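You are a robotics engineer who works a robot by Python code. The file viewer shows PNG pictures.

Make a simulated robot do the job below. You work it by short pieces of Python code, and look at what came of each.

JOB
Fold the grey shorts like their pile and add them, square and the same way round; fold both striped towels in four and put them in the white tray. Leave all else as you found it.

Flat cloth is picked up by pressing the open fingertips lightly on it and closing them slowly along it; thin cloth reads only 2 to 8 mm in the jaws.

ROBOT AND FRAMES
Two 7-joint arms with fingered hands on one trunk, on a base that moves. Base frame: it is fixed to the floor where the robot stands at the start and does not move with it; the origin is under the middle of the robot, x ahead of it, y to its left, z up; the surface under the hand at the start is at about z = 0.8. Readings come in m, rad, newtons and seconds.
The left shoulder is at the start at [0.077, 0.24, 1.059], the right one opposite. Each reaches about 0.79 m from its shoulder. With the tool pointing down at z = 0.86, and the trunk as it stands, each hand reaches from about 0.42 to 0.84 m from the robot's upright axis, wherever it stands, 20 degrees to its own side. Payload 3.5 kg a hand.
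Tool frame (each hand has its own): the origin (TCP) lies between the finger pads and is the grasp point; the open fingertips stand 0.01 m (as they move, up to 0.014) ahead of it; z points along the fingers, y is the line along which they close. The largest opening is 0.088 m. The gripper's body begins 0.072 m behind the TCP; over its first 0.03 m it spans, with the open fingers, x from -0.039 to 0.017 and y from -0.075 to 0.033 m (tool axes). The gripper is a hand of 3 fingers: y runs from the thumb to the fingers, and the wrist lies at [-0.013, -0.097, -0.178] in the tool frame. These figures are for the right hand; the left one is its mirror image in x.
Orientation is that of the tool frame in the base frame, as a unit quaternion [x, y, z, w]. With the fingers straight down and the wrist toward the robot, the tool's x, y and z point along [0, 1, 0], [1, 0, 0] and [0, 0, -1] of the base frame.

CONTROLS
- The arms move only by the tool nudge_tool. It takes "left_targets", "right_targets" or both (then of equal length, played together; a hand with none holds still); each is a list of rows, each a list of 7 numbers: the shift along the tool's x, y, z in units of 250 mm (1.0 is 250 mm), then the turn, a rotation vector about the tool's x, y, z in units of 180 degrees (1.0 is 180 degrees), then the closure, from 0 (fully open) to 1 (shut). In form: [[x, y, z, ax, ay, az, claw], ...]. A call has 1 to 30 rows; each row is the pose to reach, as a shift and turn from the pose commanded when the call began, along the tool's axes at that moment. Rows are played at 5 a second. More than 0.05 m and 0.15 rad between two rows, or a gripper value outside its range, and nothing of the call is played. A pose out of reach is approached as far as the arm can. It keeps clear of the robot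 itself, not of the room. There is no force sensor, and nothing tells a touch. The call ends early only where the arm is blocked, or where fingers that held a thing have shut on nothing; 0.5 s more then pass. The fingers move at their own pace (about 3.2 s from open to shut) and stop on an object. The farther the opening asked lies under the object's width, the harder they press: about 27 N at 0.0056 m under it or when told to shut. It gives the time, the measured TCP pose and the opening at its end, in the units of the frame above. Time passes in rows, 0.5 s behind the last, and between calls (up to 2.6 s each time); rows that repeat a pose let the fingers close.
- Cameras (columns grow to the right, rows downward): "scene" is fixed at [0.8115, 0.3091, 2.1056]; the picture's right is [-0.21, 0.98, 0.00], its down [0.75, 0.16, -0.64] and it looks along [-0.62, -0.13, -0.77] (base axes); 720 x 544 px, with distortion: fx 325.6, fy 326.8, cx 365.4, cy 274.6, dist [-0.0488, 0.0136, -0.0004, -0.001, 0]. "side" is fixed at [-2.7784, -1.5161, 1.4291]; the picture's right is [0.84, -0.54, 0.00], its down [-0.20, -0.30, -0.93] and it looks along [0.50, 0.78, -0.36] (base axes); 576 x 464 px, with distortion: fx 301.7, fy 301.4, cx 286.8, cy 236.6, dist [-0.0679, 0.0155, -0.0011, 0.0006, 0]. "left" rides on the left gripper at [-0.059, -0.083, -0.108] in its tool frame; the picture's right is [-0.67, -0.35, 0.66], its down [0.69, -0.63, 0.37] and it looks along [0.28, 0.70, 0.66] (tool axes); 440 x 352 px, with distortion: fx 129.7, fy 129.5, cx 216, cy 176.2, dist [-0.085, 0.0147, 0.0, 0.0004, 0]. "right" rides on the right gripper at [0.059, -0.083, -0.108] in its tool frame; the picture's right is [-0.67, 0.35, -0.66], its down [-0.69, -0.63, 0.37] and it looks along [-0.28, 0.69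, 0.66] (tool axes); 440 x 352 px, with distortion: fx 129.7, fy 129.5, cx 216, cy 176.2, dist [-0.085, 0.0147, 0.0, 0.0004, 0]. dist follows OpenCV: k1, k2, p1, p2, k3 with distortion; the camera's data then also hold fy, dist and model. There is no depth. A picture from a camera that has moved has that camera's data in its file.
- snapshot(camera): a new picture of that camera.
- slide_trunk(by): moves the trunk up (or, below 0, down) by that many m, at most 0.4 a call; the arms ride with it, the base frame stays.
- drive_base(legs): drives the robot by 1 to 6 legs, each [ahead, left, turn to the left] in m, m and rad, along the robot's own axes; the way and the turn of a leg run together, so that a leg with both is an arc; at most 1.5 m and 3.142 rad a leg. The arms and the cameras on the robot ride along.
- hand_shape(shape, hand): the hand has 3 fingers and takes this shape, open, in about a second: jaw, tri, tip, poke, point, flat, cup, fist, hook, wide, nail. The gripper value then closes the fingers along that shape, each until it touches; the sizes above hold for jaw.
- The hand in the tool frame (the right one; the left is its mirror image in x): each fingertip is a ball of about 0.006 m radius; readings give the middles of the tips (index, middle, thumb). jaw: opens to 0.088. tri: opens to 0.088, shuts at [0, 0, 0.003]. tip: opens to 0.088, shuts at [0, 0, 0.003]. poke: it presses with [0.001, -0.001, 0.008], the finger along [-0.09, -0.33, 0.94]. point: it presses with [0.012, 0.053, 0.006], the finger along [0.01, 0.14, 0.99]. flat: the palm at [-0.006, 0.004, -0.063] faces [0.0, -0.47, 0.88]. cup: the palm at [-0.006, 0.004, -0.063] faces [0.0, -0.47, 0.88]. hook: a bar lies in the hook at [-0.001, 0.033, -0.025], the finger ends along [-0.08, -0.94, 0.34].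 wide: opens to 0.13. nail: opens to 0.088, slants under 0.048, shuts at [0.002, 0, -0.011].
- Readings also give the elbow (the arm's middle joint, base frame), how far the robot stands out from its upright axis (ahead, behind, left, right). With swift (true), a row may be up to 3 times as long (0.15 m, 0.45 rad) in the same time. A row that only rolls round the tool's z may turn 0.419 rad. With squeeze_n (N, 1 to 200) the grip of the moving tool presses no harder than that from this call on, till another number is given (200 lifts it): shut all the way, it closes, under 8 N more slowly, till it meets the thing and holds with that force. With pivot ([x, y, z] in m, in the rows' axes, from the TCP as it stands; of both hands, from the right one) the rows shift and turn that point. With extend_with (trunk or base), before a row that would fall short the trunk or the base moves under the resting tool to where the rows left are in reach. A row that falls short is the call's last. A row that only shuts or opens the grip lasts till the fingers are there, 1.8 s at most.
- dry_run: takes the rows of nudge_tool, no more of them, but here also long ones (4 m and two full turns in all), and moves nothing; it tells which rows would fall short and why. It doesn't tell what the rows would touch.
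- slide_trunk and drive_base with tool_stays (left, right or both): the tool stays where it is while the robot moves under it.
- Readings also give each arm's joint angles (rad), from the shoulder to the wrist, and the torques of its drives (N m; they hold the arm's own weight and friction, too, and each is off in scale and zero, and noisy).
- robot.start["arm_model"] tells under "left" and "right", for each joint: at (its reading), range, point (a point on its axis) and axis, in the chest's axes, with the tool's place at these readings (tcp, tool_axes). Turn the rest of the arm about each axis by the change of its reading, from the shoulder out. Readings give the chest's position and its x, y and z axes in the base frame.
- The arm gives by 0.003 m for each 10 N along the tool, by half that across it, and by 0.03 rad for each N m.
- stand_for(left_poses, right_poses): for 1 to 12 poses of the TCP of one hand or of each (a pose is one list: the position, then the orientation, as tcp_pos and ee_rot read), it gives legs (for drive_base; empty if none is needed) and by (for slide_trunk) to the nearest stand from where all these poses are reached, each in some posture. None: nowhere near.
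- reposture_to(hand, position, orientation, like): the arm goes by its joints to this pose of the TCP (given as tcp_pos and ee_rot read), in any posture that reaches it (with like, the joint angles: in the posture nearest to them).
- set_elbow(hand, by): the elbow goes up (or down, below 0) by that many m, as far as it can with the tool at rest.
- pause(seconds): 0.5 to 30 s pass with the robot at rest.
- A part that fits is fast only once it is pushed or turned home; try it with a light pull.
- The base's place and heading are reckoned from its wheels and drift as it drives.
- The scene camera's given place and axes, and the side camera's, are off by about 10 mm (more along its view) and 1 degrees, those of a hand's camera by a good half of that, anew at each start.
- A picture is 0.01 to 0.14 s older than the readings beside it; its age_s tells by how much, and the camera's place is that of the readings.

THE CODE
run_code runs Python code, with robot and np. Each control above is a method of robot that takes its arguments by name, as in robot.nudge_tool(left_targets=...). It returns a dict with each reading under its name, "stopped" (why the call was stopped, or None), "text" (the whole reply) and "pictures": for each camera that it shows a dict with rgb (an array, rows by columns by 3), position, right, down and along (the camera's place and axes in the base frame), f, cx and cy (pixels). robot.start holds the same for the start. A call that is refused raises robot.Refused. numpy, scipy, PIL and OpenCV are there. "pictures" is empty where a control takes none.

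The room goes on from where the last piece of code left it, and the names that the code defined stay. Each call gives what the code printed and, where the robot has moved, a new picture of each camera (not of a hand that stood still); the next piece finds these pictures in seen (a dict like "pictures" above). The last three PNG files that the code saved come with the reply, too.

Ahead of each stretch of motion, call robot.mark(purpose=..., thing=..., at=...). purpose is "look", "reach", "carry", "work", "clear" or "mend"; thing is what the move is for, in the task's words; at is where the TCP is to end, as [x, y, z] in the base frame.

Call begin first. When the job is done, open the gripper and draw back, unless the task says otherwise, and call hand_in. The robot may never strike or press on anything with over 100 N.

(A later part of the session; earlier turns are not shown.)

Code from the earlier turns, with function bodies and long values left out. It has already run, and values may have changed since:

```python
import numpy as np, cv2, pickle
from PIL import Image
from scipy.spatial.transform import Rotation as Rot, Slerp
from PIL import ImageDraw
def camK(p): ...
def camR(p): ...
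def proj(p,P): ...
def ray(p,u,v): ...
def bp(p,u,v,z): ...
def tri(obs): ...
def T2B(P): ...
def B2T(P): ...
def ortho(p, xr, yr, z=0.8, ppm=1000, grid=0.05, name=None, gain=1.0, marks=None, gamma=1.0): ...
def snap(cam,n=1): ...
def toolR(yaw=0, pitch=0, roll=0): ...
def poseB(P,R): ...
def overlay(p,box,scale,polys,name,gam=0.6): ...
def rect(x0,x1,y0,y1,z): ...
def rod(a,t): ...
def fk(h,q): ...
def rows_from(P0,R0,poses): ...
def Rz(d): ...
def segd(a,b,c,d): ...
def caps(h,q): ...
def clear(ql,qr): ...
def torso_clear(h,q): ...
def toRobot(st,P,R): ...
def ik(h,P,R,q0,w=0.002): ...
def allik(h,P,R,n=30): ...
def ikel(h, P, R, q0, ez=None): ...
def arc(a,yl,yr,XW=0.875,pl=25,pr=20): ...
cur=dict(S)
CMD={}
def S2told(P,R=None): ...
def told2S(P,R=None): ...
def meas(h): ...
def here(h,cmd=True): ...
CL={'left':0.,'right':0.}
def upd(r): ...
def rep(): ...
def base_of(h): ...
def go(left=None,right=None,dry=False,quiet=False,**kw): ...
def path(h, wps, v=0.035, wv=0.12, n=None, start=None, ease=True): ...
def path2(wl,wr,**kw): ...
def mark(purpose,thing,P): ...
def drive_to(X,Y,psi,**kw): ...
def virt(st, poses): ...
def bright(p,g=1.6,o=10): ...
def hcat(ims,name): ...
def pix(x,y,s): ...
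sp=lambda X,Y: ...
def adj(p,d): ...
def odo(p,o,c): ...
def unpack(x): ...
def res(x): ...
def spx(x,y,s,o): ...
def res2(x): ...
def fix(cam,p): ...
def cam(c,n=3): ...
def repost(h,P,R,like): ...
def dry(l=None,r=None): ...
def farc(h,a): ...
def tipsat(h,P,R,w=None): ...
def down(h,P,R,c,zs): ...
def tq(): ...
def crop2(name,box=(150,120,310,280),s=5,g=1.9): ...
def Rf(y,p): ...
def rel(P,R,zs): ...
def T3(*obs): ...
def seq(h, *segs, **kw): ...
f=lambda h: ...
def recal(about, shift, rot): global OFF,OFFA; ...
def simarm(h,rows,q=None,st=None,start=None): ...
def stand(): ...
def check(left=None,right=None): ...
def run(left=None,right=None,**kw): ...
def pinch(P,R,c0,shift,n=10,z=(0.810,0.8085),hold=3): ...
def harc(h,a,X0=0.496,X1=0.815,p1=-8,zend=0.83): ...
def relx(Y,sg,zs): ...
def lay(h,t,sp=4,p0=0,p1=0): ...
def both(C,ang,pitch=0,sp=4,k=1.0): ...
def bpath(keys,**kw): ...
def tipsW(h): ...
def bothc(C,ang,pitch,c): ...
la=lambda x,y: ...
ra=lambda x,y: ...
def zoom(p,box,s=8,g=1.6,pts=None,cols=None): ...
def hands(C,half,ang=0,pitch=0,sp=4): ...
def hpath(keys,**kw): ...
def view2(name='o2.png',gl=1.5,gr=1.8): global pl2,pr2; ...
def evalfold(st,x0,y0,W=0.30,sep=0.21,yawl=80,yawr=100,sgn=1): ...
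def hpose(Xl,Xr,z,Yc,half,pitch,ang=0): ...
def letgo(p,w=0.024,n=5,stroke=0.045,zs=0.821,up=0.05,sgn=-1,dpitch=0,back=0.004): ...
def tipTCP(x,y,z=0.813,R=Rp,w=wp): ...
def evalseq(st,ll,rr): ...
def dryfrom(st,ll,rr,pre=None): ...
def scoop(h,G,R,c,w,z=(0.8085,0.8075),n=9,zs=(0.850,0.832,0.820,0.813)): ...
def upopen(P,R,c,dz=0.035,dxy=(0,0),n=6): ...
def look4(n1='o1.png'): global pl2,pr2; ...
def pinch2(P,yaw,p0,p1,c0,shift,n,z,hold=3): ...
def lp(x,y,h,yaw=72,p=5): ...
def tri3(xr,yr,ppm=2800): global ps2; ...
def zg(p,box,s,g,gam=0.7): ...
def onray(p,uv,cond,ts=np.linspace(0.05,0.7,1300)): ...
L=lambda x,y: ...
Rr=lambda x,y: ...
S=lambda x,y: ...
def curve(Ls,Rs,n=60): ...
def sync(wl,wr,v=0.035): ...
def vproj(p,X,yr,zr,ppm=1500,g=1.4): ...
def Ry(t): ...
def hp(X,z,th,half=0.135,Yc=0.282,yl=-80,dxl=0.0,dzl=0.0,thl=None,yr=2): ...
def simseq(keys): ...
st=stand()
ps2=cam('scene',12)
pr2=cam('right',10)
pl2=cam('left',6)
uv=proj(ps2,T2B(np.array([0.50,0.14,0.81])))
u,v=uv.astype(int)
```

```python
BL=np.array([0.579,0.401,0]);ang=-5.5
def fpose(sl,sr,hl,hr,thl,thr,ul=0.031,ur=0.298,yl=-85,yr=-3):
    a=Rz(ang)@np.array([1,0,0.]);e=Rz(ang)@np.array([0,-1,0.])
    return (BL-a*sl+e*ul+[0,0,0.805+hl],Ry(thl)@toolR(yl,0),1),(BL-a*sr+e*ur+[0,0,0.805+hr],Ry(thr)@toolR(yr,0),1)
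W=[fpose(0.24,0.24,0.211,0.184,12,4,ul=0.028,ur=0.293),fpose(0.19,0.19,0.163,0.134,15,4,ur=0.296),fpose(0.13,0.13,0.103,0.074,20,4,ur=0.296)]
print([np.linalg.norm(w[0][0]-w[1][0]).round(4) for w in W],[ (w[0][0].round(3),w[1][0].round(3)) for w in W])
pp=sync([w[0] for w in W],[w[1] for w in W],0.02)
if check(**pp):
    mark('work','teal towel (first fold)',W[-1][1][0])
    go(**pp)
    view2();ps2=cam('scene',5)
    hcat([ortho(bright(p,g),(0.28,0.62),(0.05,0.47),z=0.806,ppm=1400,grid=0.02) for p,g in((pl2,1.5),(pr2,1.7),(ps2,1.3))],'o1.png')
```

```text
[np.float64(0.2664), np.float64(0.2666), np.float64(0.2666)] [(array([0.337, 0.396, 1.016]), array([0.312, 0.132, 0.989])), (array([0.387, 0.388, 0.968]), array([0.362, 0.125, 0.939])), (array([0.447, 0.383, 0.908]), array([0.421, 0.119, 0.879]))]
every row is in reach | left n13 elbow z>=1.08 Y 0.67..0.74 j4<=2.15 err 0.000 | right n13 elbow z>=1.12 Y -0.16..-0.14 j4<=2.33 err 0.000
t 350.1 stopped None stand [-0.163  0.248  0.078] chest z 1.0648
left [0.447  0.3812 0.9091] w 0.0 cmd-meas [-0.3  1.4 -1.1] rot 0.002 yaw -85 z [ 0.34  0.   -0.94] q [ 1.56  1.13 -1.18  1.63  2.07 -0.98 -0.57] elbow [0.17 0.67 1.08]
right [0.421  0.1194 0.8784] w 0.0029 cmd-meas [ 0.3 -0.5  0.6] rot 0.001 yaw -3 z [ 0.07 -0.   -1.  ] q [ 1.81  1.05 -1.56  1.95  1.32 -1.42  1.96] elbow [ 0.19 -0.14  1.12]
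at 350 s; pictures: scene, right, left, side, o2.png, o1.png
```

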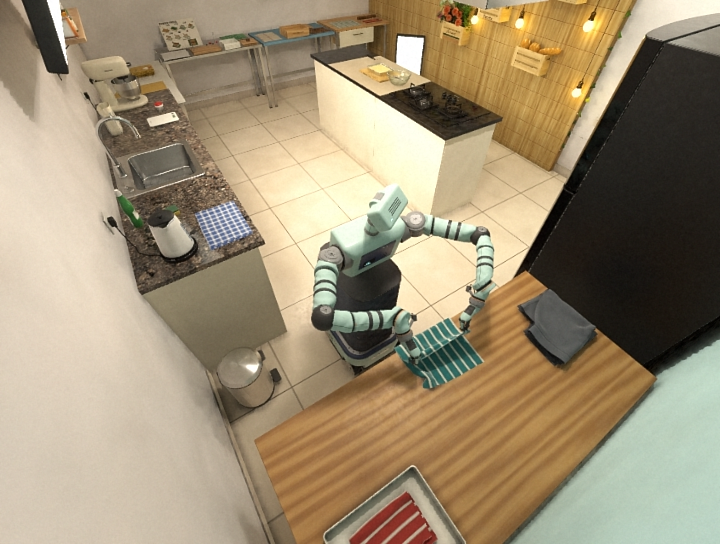

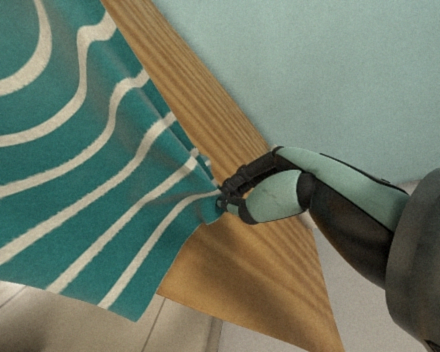

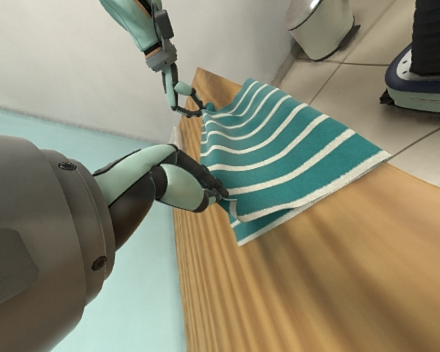

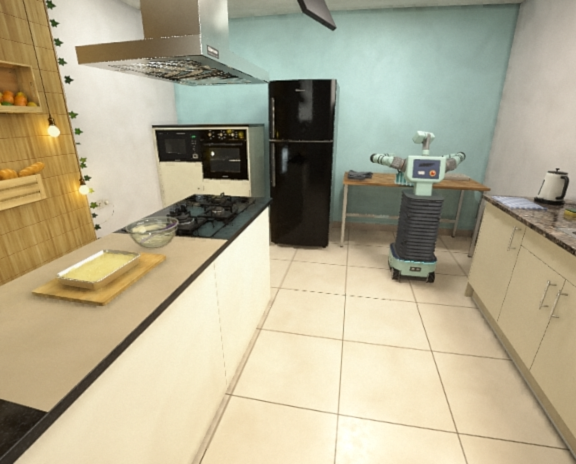

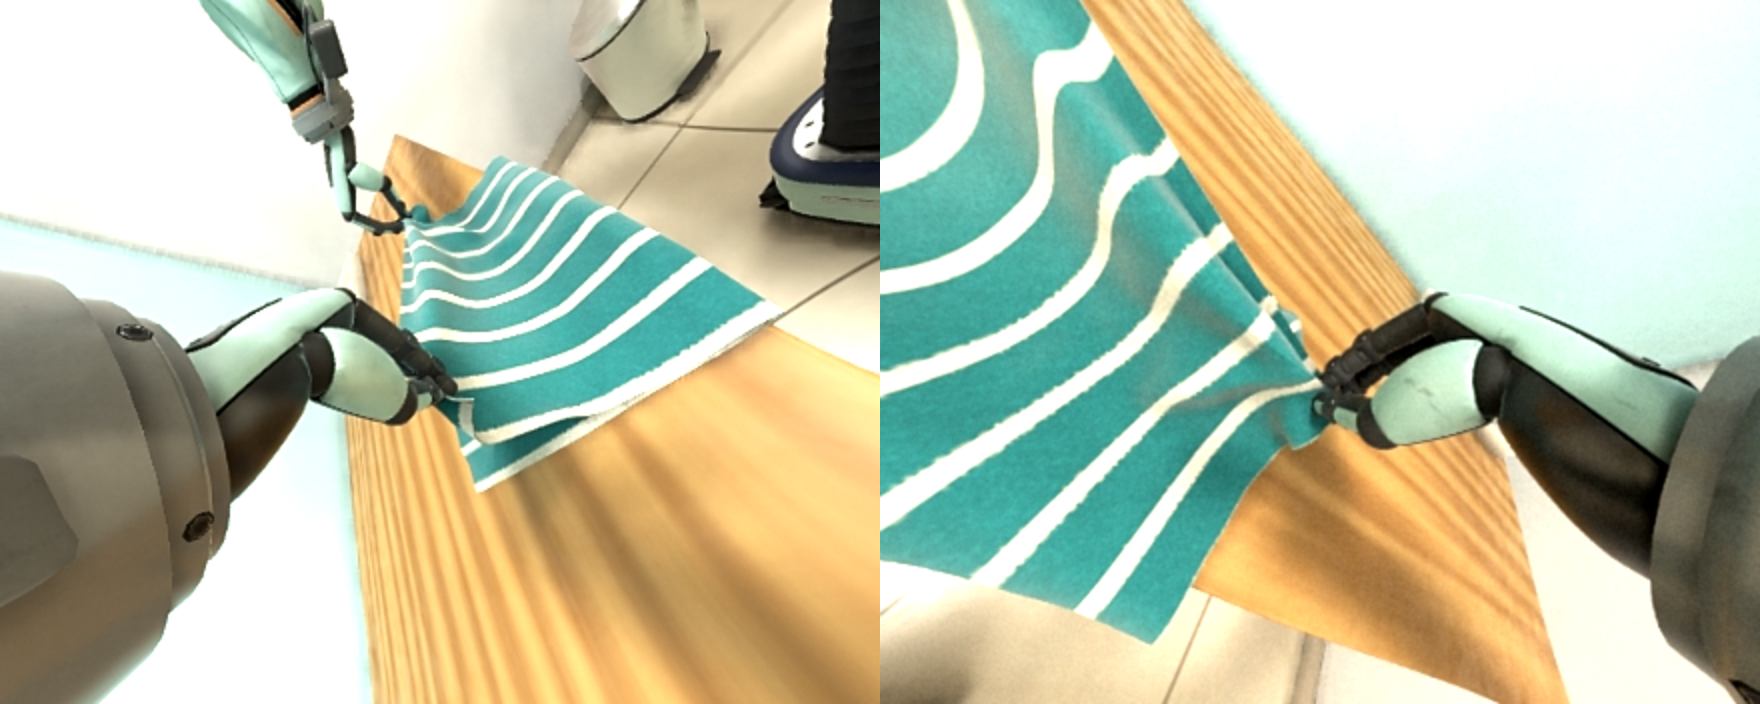

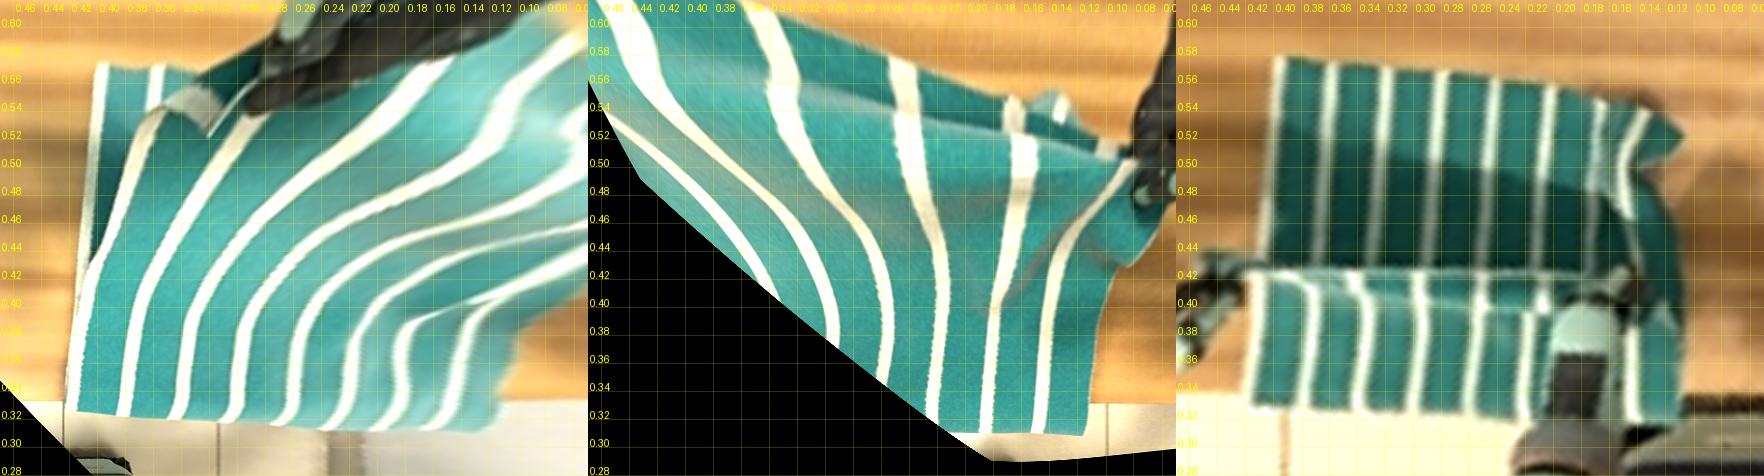

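```python
def sproj(p,u,sr=(0.05,0.28),zr=(0.78,0.95),ppm=2500,g=1.4):
    a=Rz(ang)@np.array([1,0,0.]);e=Rz(ang)@np.array([0,-1,0.])
    H=int((zr[1]-zr[0])*ppm);W=int((sr[1]-sr[0])*ppm)
    Z=zr[1]-(np.arange(H)+.5)/ppm;S=sr[0]+(np.arange(W)+.5)/ppm
    ZZ,SS=np.meshgrid(Z,S,indexing='ij');Pp=T2B(BL+e*u-SS[...,None]*a+ZZ[...,None]*np.array([0,0,1.]));uv=proj(p,Pp).astype(np.float32)
    c=(Pp-p['position'])@camR(p).T;uv[np.hypot(c[...,0],c[...,1])>2.6*c[...,2]]=-100
    im=cv2.remap(bright(p,g)['rgb'],uv[...,0],uv[...,1],cv2.INTER_CUBIC);I=Image.fromarray(im);d=ImageDraw.Draw(I,'RGBA')
    for z in np.arange(np.ceil(zr[0]/0.02)*0.02,zr[1],0.02): r=(zr[1]-z)*ppm;d.line([(0,r),(W,r)],fill=(255,255,0,60));d.text((2,r-11),'%.2f'%z,fill=(255,0,0,255))
    for s in np.arange(np.ceil(sr[0]/0.02)*0.02,sr[1],0.02): c_=(s-sr[0])*ppm;d.line([(c_,0),(c_,H)],fill=(255,255,0,60));d.text((c_+2,2),'%.2f'%s,fill=(255,0,0,255))
    return I
hcat([sproj(pl2,u) for u in (0.083,0.162,0.24)],'o1.png')
hcat([sproj(ps2,u,g=1.3) for u in (0.005,0.083,0.162)],'o2.png')
```

```text
at 350 s; pictures: o1.png, o2.png
```

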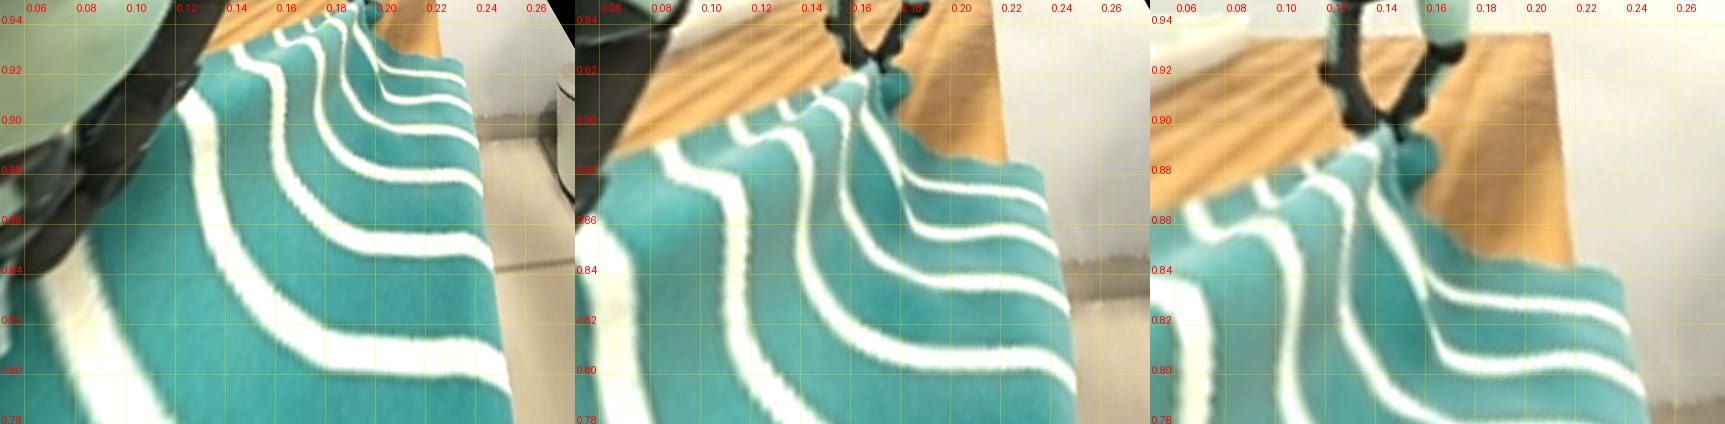

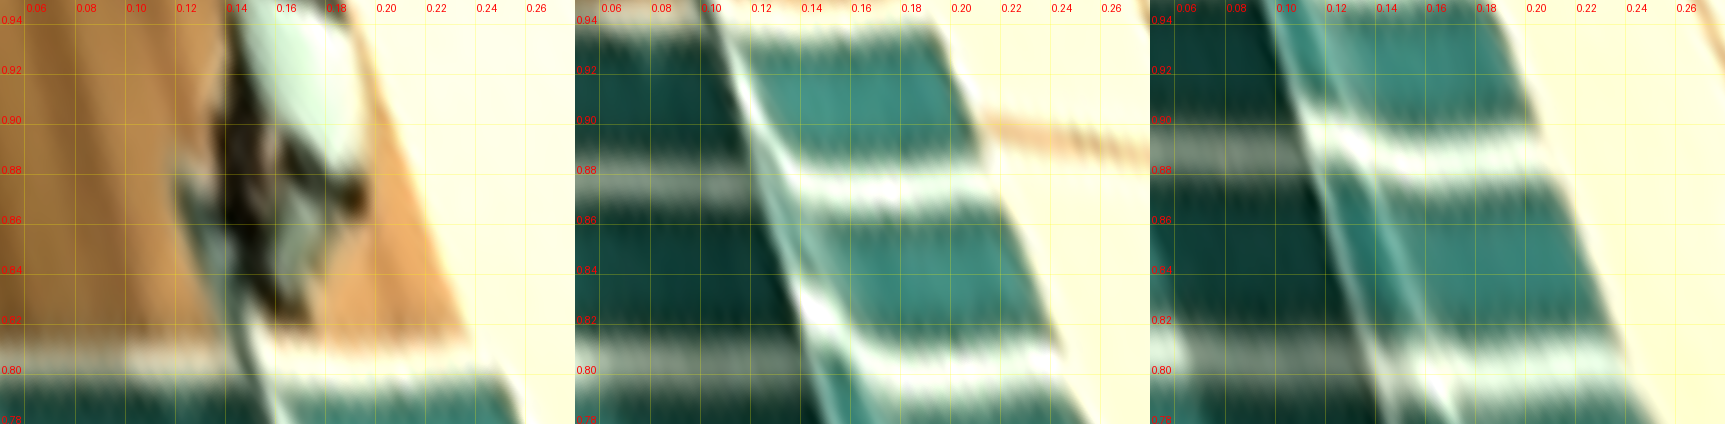

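```python
W1=[fpose(0.15,0.15,0.16,0.131,17,4,ur=0.296),fpose(0.185,0.185,0.198,0.169,15,4,ur=0.296)]
W2=[fpose(0.10,0.10,0.113,0.084,22,4,ur=0.296),fpose(0.07,0.07,0.081,0.053,24,4,ur=0.296)]
p1=sync([w[0] for w in W1],[w[1] for w in W1],0.02)
def sync_from(s,wl,wr,v):
    sv=(dict(CMD),dict(CL))
    for h in ('left','right'): CMD[h]=S2told(s[h][-1][0],s[h][-1][1]);CL[h]=s[h][-1][2]
    try: o=sync(wl,wr,v)
    finally: CMD.clear();CMD.update(sv[0]);CL.update(sv[1])
    return {h:s[h]+o[h] for h in s}
pp=sync_from(p1,[w[0] for w in W2],[w[1] for w in W2],0.018)
if check(**pp):
    mark('mend','teal towel (first fold, centre the crease)',W2[-1][1][0])
    go(**pp)
    view2();ps2=cam('scene',5)
    hcat([ortho(bright(p,g),(0.28,0.66),(0.05,0.47),z=0.806,ppm=1400,grid=0.02) for p,g in((pl2,1.5),(pr2,1.7),(ps2,1.3))],'o1.png')
    hcat([sproj(pl2,u,sr=(0.0,0.27),ppm=2100) for u in (0.083,0.162,0.24)],'o3.png')
```

```text
every row is in reach | left n12 elbow z>=1.05 Y 0.64..0.69 j4<=1.77 err 0.000 | right n12 elbow z>=1.10 Y -0.16..-0.12 j4<=2.14 err 0.000
Traceback (most recent call last):
  File "code168", line 13, in <module>
    go(**pp)
    ~~^^^^^^
  File "code14", line 43, in go
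    r=robot.nudge_tool(**args,**kw);upd(r)
Refused: row 8 steps farther than a row can; nothing moved
at 350 s; pictures: scene, side
```

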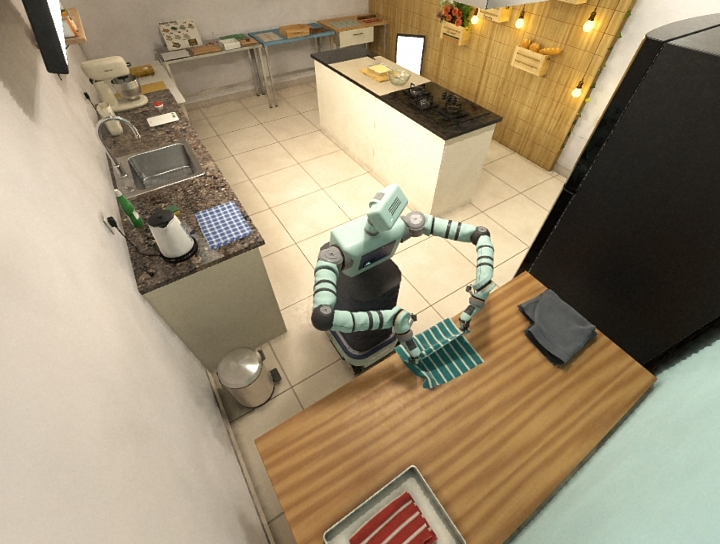

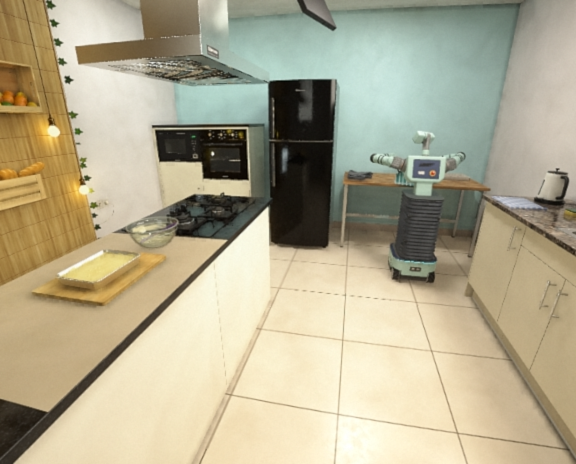

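```python
def sync(wl,wr,v=0.035,s0=None):
    from scipy.interpolate import PchipInterpolator as PC
    S=[[(s0[h][-1] if s0 else told2S(*base_of(h))+(CL[h],))]+list(w) for h,w in (('left',wl),('right',wr))]
    d=np.max([np.maximum(np.linalg.norm(np.diff([a[0] for a in W],axis=0),axis=1)/v,(Rot.from_matrix([a[1] for a in W[1:]])*Rot.from_matrix([a[1] for a in W[:-1]]).inv()).magnitude()/0.12) for W in S],0)
    s=np.r_[0,np.cumsum(np.maximum(d,1e-3))];m=max(2,int(np.ceil(s[-1]*1.15)));u=np.arange(1,m+1)/m
    tt=np.linspace(0,1,400);e=min(0.3,2.0/m);vv=np.clip(np.minimum(tt,1-tt)/e,0,1)*0.75+0.25;cs=np.cumsum(vv);cs=(cs-cs[0])/(cs[-1]-cs[0]);t=np.clip(np.interp(u,tt,cs)*s[-1],0,s[-1])
    out={}
    for h,W in zip(('left','right'),S):
        Pp=PC(s,np.array([a[0] for a in W],float))(t) if len(W)>2 else W[0][0]+(W[1][0]-W[0][0])*(t/s[-1])[:,None]
        out[h]=(list(s0[h]) if s0 else [])+list(zip(Pp,Slerp(s,Rot.from_matrix([a[1] for a in W]))(t).as_matrix(),np.interp(t,s,[a[2] for a in W])))
    return out
def syncW(W,v=0.03,s0=None): return sync([w[0] for w in W],[w[1] for w in W],v,s0)
pp=syncW(W2,0.018,syncW(W1,0.02))
print(np.round([p[0] for p in pp['left']],3))
if check(**pp):
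    mark('mend','teal towel (first fold, centre the crease)',W2[-1][1][0])
    go(**pp)
    view2();ps2=cam('scene',5)
    hcat([ortho(bright(p,g),(0.28,0.66),(0.05,0.47),z=0.806,ppm=1400,grid=0.02) for p,g in((pl2,1.5),(pr2,1.7),(ps2,1.3))],'o1.png')
    hcat([sproj(pl2,u,sr=(0.0,0.27),ppm=2100) for u in (0.083,0.162,0.24)],'o3.png')
```

```text
[[0.445 0.383 0.917]
 [0.441 0.383 0.934]
 [0.433 0.384 0.953]
 [0.424 0.385 0.97 ]
 [0.411 0.386 0.986]
 [0.399 0.387 0.997]
 [0.392 0.388 1.003]
 [0.397 0.387 0.998]
 [0.407 0.386 0.988]
 [0.42  0.385 0.976]
 [0.432 0.384 0.964]
 [0.444 0.383 0.951]
 [0.456 0.382 0.939]
 [0.468 0.381 0.927]
 [0.48  0.379 0.914]
 [0.492 0.378 0.902]
 [0.501 0.377 0.891]
 [0.506 0.377 0.886]]
every row is in reach | left n18 elbow z>=1.05 Y 0.64..0.69 j4<=1.77 err 0.000 | right n18 elbow z>=1.10 Y -0.16..-0.12 j4<=2.14 err 0.000
t 354.3 stopped None stand [-0.163  0.248  0.078] chest z 1.066
left [0.5068 0.3747 0.8875] w 0.0 cmd-meas [-0.5  2.2 -1.5] rot 0.003 yaw -85 z [ 0.41 -0.   -0.91] q [ 1.54  0.96 -1.16  1.36  2.07 -0.96 -0.77] elbow [0.2  0.64 1.06]
right [0.4806 0.1125 0.8581] w 0.0029 cmd-meas [ 0.4  0.6 -0.1] rot 0.002 yaw -3 z [ 0.07  0.   -1.  ] q [ 1.75  0.96 -1.55  1.68  1.28 -1.27  1.76] elbow [ 0.21 -0.13  1.1 ]
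at 354 s; pictures: scene, right, left, side, o2.png, o1.png, o3.png
```

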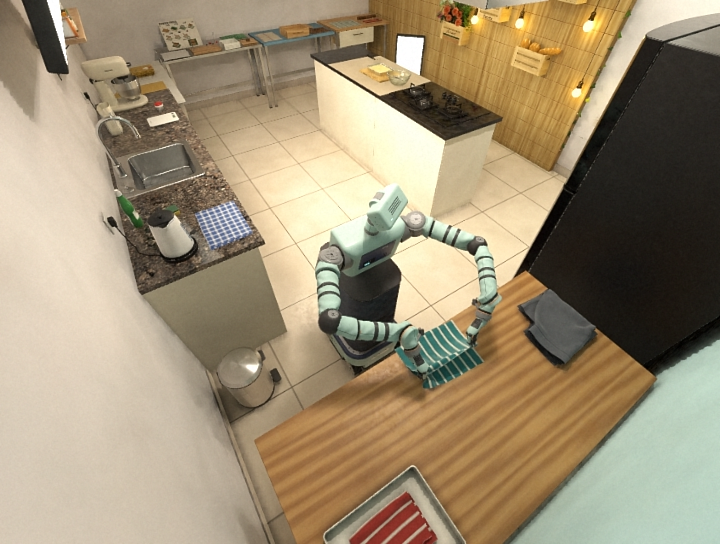

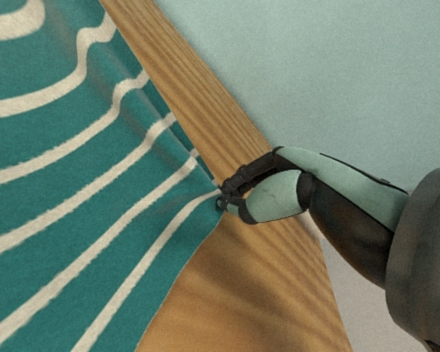

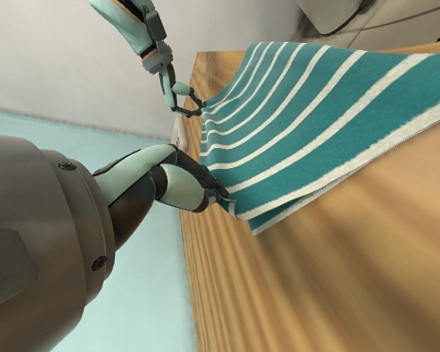

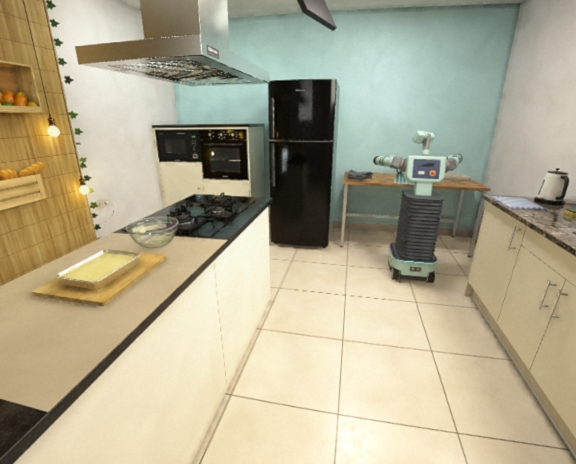

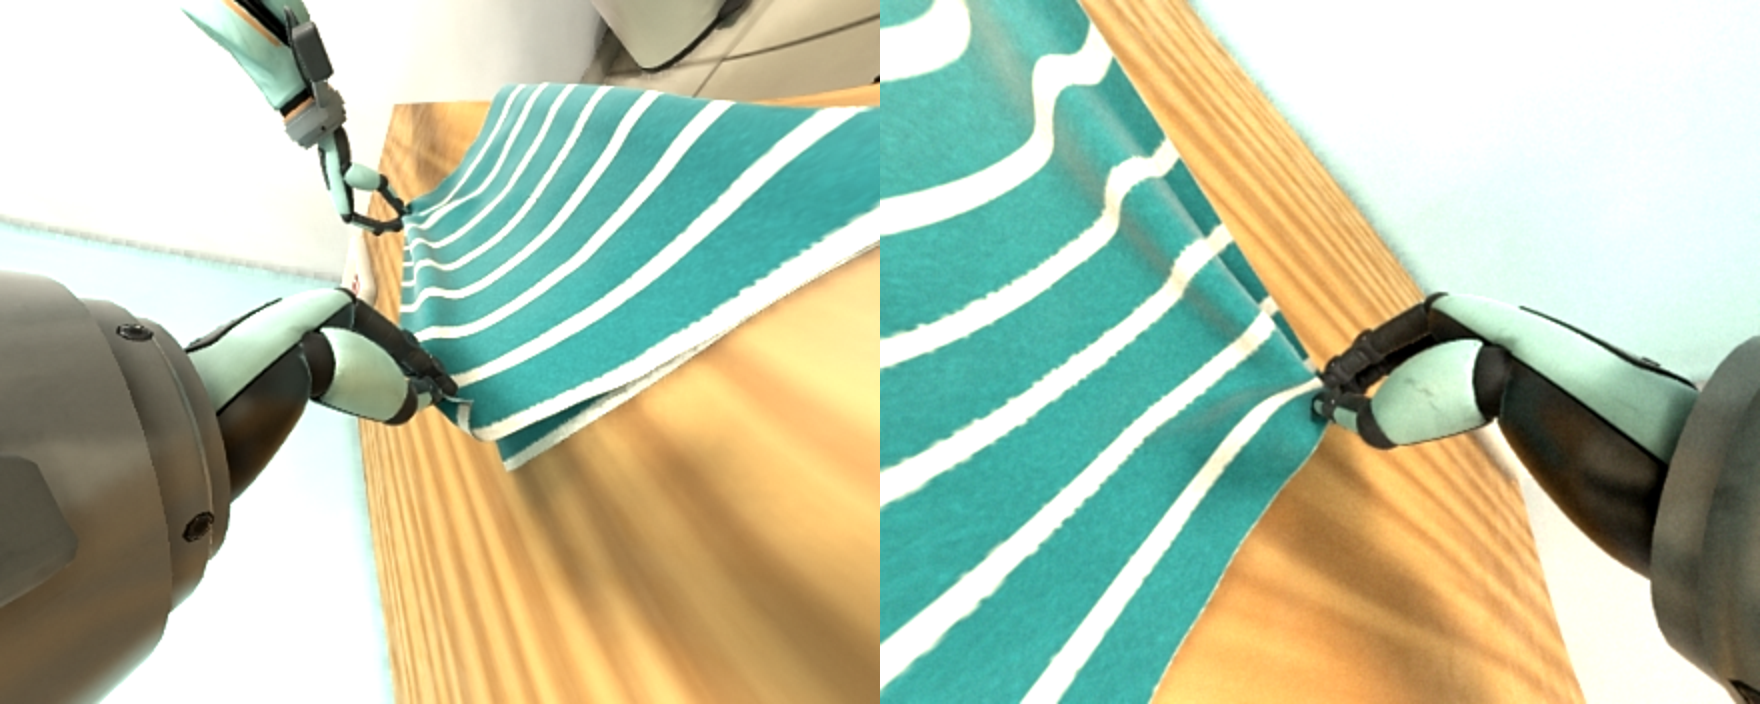

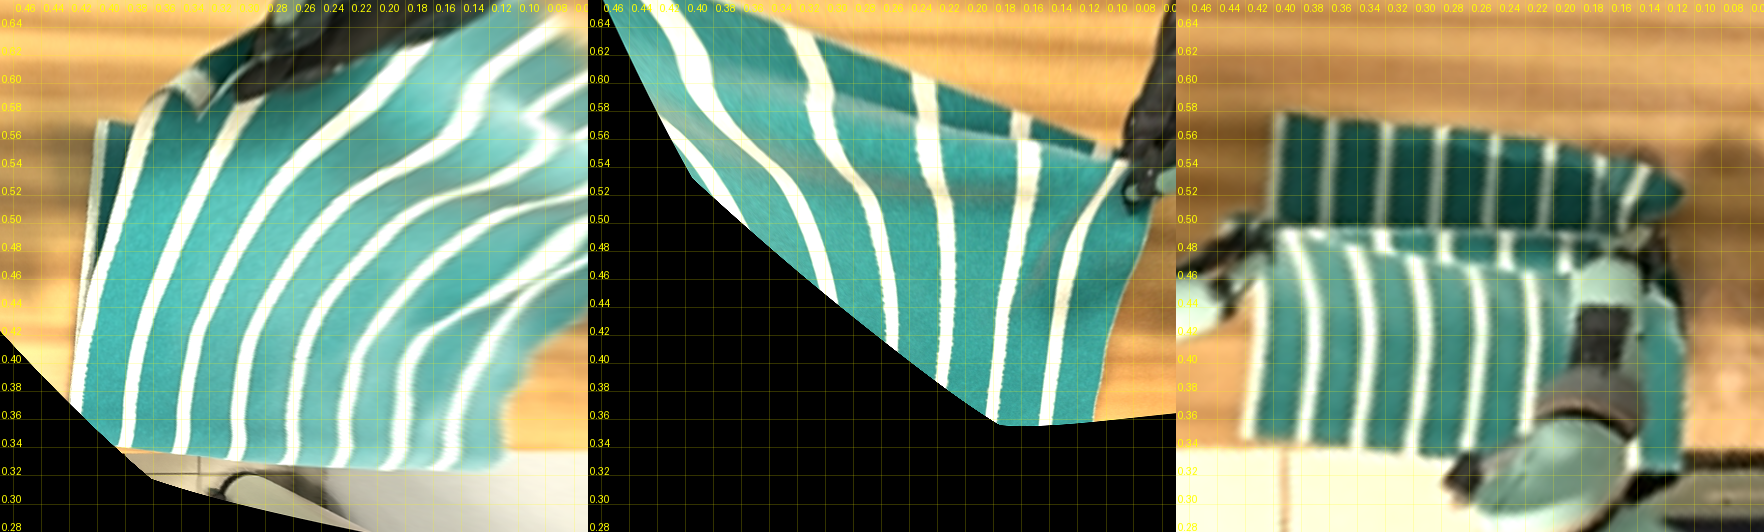

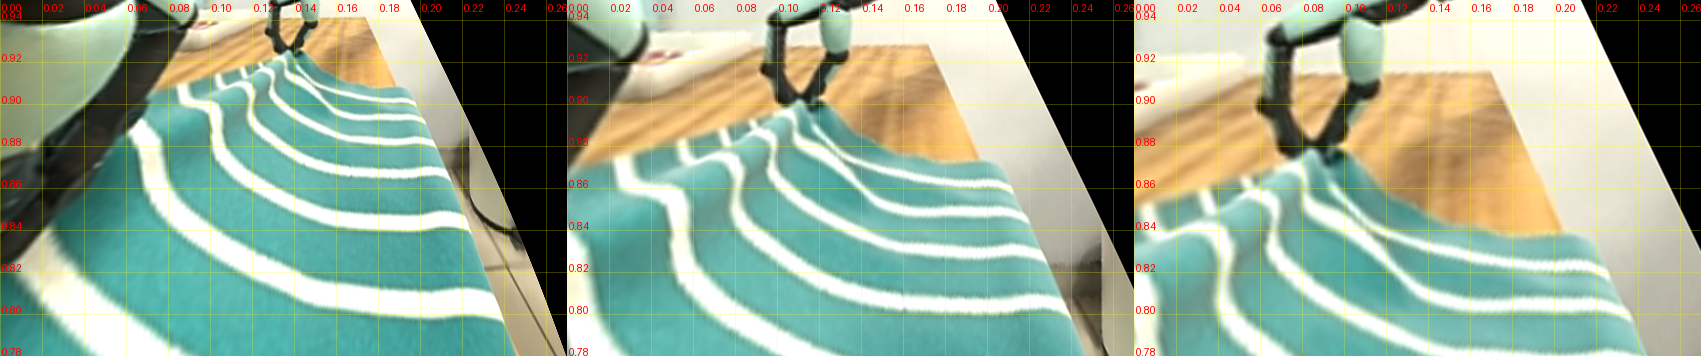

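```python
W=[fpose(0.030,0.052,0.032,0.028,24,3,ul=0.030,ur=0.294)]
print(np.linalg.norm(W[0][0][0]-W[0][1][0]))
pp=syncW(W,0.014)
if check(**pp):
    mark('work','teal towel (first fold, draw onto the table)',W[-1][1][0]+[0.12,-0.012,0])
    go(**pp)
    ps3=cam('scene',3)
    st=stand();drive_to(st[0]+0.12,st[1]-0.011,st[2])
    view2();ps2=cam('scene',5)
    hcat([ortho(bright(p,g),(0.40,0.76),(0.03,0.45),z=0.806,ppm=1400,grid=0.02) for p,g in((pl2,1.5),(pr2,1.7),(ps2,1.3))],'o1.png')
```

```text
0.2649452773687427
every row is in reach | left n6 elbow z>=1.02 Y 0.60..0.64 j4<=1.34 err 0.000 | right n6 elbow z>=1.08 Y -0.12..-0.11 j4<=1.66 err 0.000
t 355.9 stopped None stand [-0.163  0.248  0.078] chest z 1.0659
left [0.5474 0.3716 0.8386] w 0.0 cmd-meas [-1.2  2.4 -1.6] rot 0.004 yaw -85 z [ 0.41 -0.   -0.91] q [ 1.48  0.78 -1.11  1.04  2.11 -0.98 -0.98] elbow [0.22 0.6  1.02]
right [0.4988 0.1129 0.8325] w 0.0029 cmd-meas [0.3 0.4 0.5] rot 0.009 yaw -3 z [ 0.06  0.01 -1.  ] q [ 1.71  0.9  -1.55  1.56  1.25 -1.21  1.71] elbow [ 0.22 -0.11  1.09]
t 357.8 stopped None stand [-0.045  0.237  0.029] chest z 1.0659
left [0.6648 0.3595 0.839 ] w 0.0 cmd-meas [ 5.5  8.2 -2. ] rot 0.004 yaw -85 z [ 0.41 -0.   -0.91] q [ 1.48  0.78 -1.11  1.05  2.1  -0.98 -0.98] elbow [0.33 0.59 1.02]
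right [0.6166 0.1011 0.8333] w 0.0029 cmd-meas [ 7.4  5.8 -0.3] rot 0.009 yaw -3 z [ 0.05  0.   -1.  ] q [ 1.71  0.9  -1.55  1.56  1.26 -1.21  1.7 ] elbow [ 0.33 -0.12  1.09]
at 358 s; pictures: scene, right, left, side, o2.png, o1.png
```

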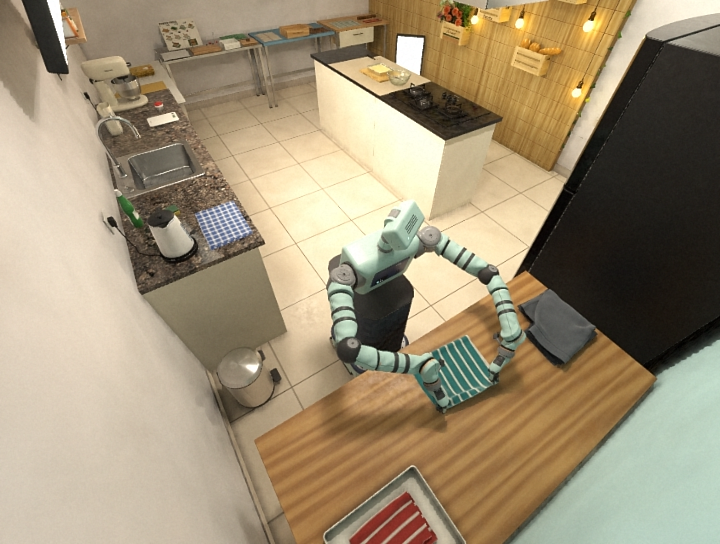

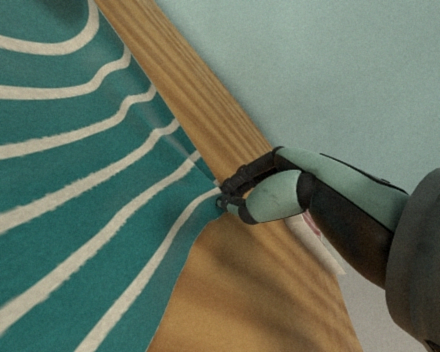

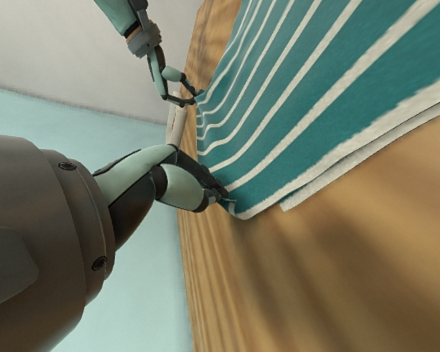

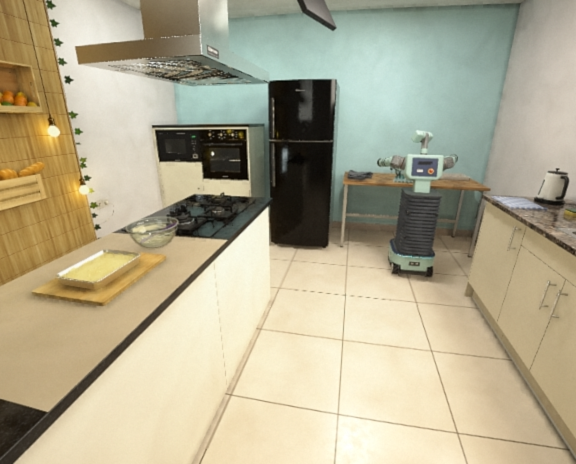

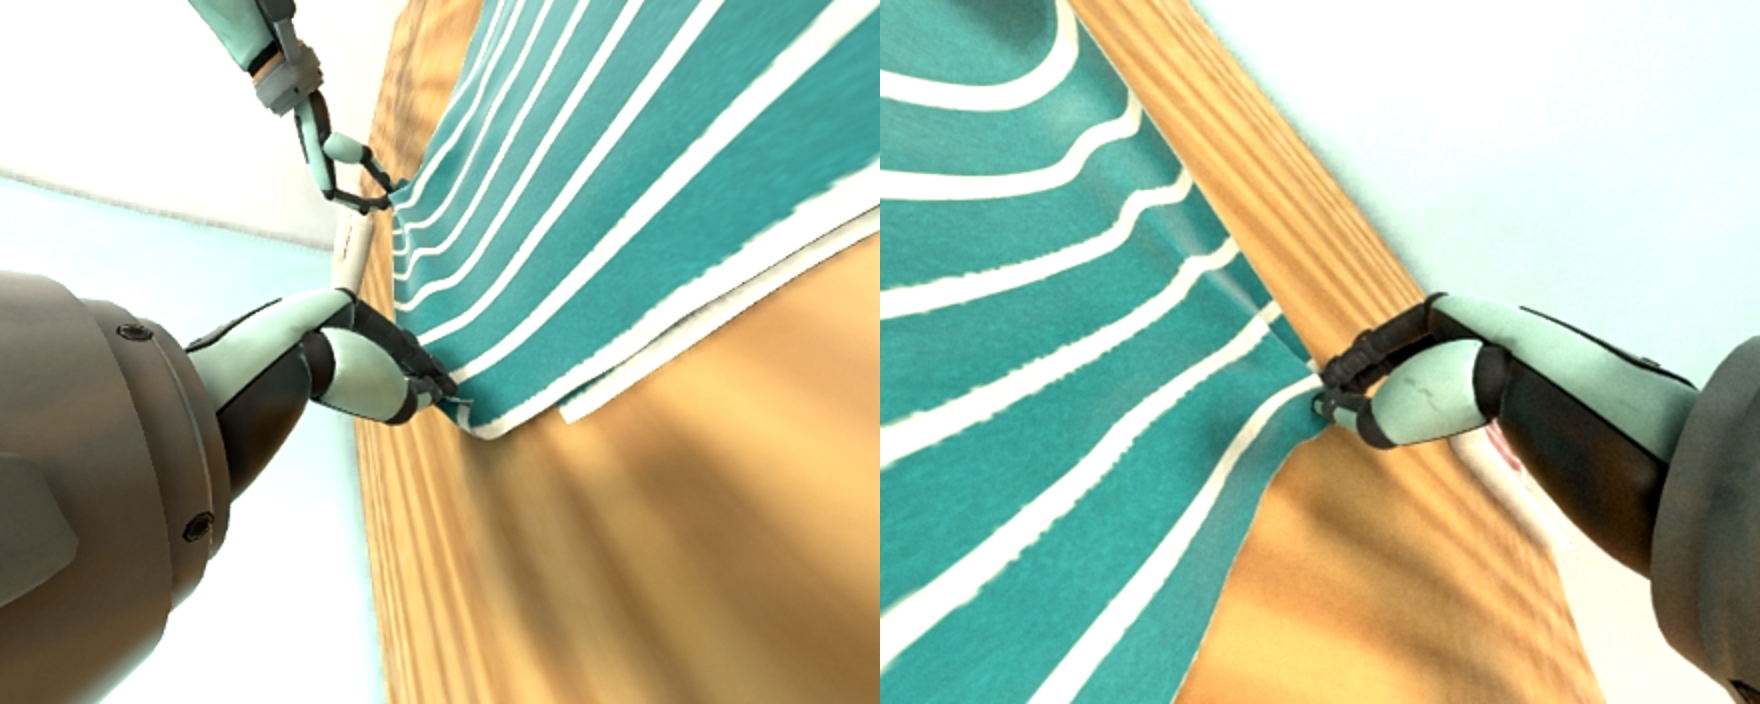

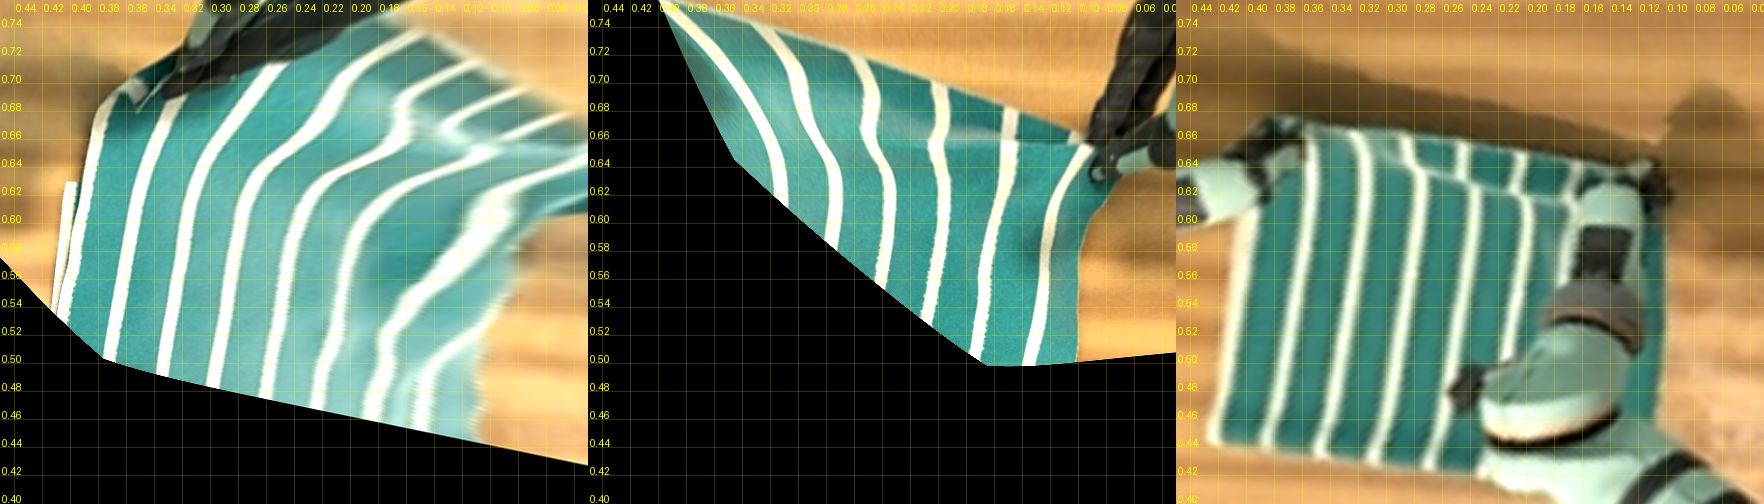

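```python
CMD.clear()
BL=np.array([0.633,0.398,0]);ang=-7
for h in ('left','right'):
    d=Rz(-ang)@(here(h)[0]-BL);print(h,'s',-d[0],'u',-d[1])
def fp(s,h,thl=18,dh=0.029,ul=0.031,ur=0.295): return fpose(s,s,h,h-dh,thl,4,ul=ul,ur=ur,yl=-86,yr=-5)
W=[fp(0.04,0.095,22),fp(0.105,0.16,19),fp(0.18,0.23,15),fp(0.225,0.222,13)]
pp=syncW(W,0.024)
if check(**pp):
    mark('mend','teal towel (first fold, centre the crease)',W[-1][1][0])
    go(**pp)
    view2();ps2=cam('scene',5)
    hcat([ortho(bright(p,g),(0.33,0.70),(0.03,0.45),z=0.803,ppm=1400,grid=0.02) for p,g in((pl2,1.5),(pr2,1.7),(ps2,1.3))],'o1.png')
```

```text
left s -0.036284655155400206 u 0.0343169118264083
right s -0.019878685811751964 u 0.29670468625558266
every row is in reach | left n17 elbow z>=1.02 Y 0.59..0.72 j4<=2.13 err 0.000 | right n17 elbow z>=1.08 Y -0.16..-0.13 j4<=2.45 err 0.000
t 362.0 stopped None stand [-0.047  0.237  0.029] chest z 1.0667
left [0.4057 0.395  1.0261] w 0.0 cmd-meas [ 0.2 -0.4  0.9] rot 0.006 yaw -86 z [ 0.23  0.   -0.97] q [ 1.72  1.53 -1.05  2.14  2.39 -1.2  -0.22] elbow [0.2  0.72 1.15]
right [0.3738 0.1328 0.9977] w 0.0029 cmd-meas [-0.1 -0.2  0.3] rot 0.005 yaw -5 z [ 0.07 -0.   -1.  ] q [ 2.26  1.16 -1.51  2.46  1.9  -1.81  2.47] elbow [ 0.27 -0.15  1.23]
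at 363 s; pictures: scene, right, left, side, o2.png, o1.png
```

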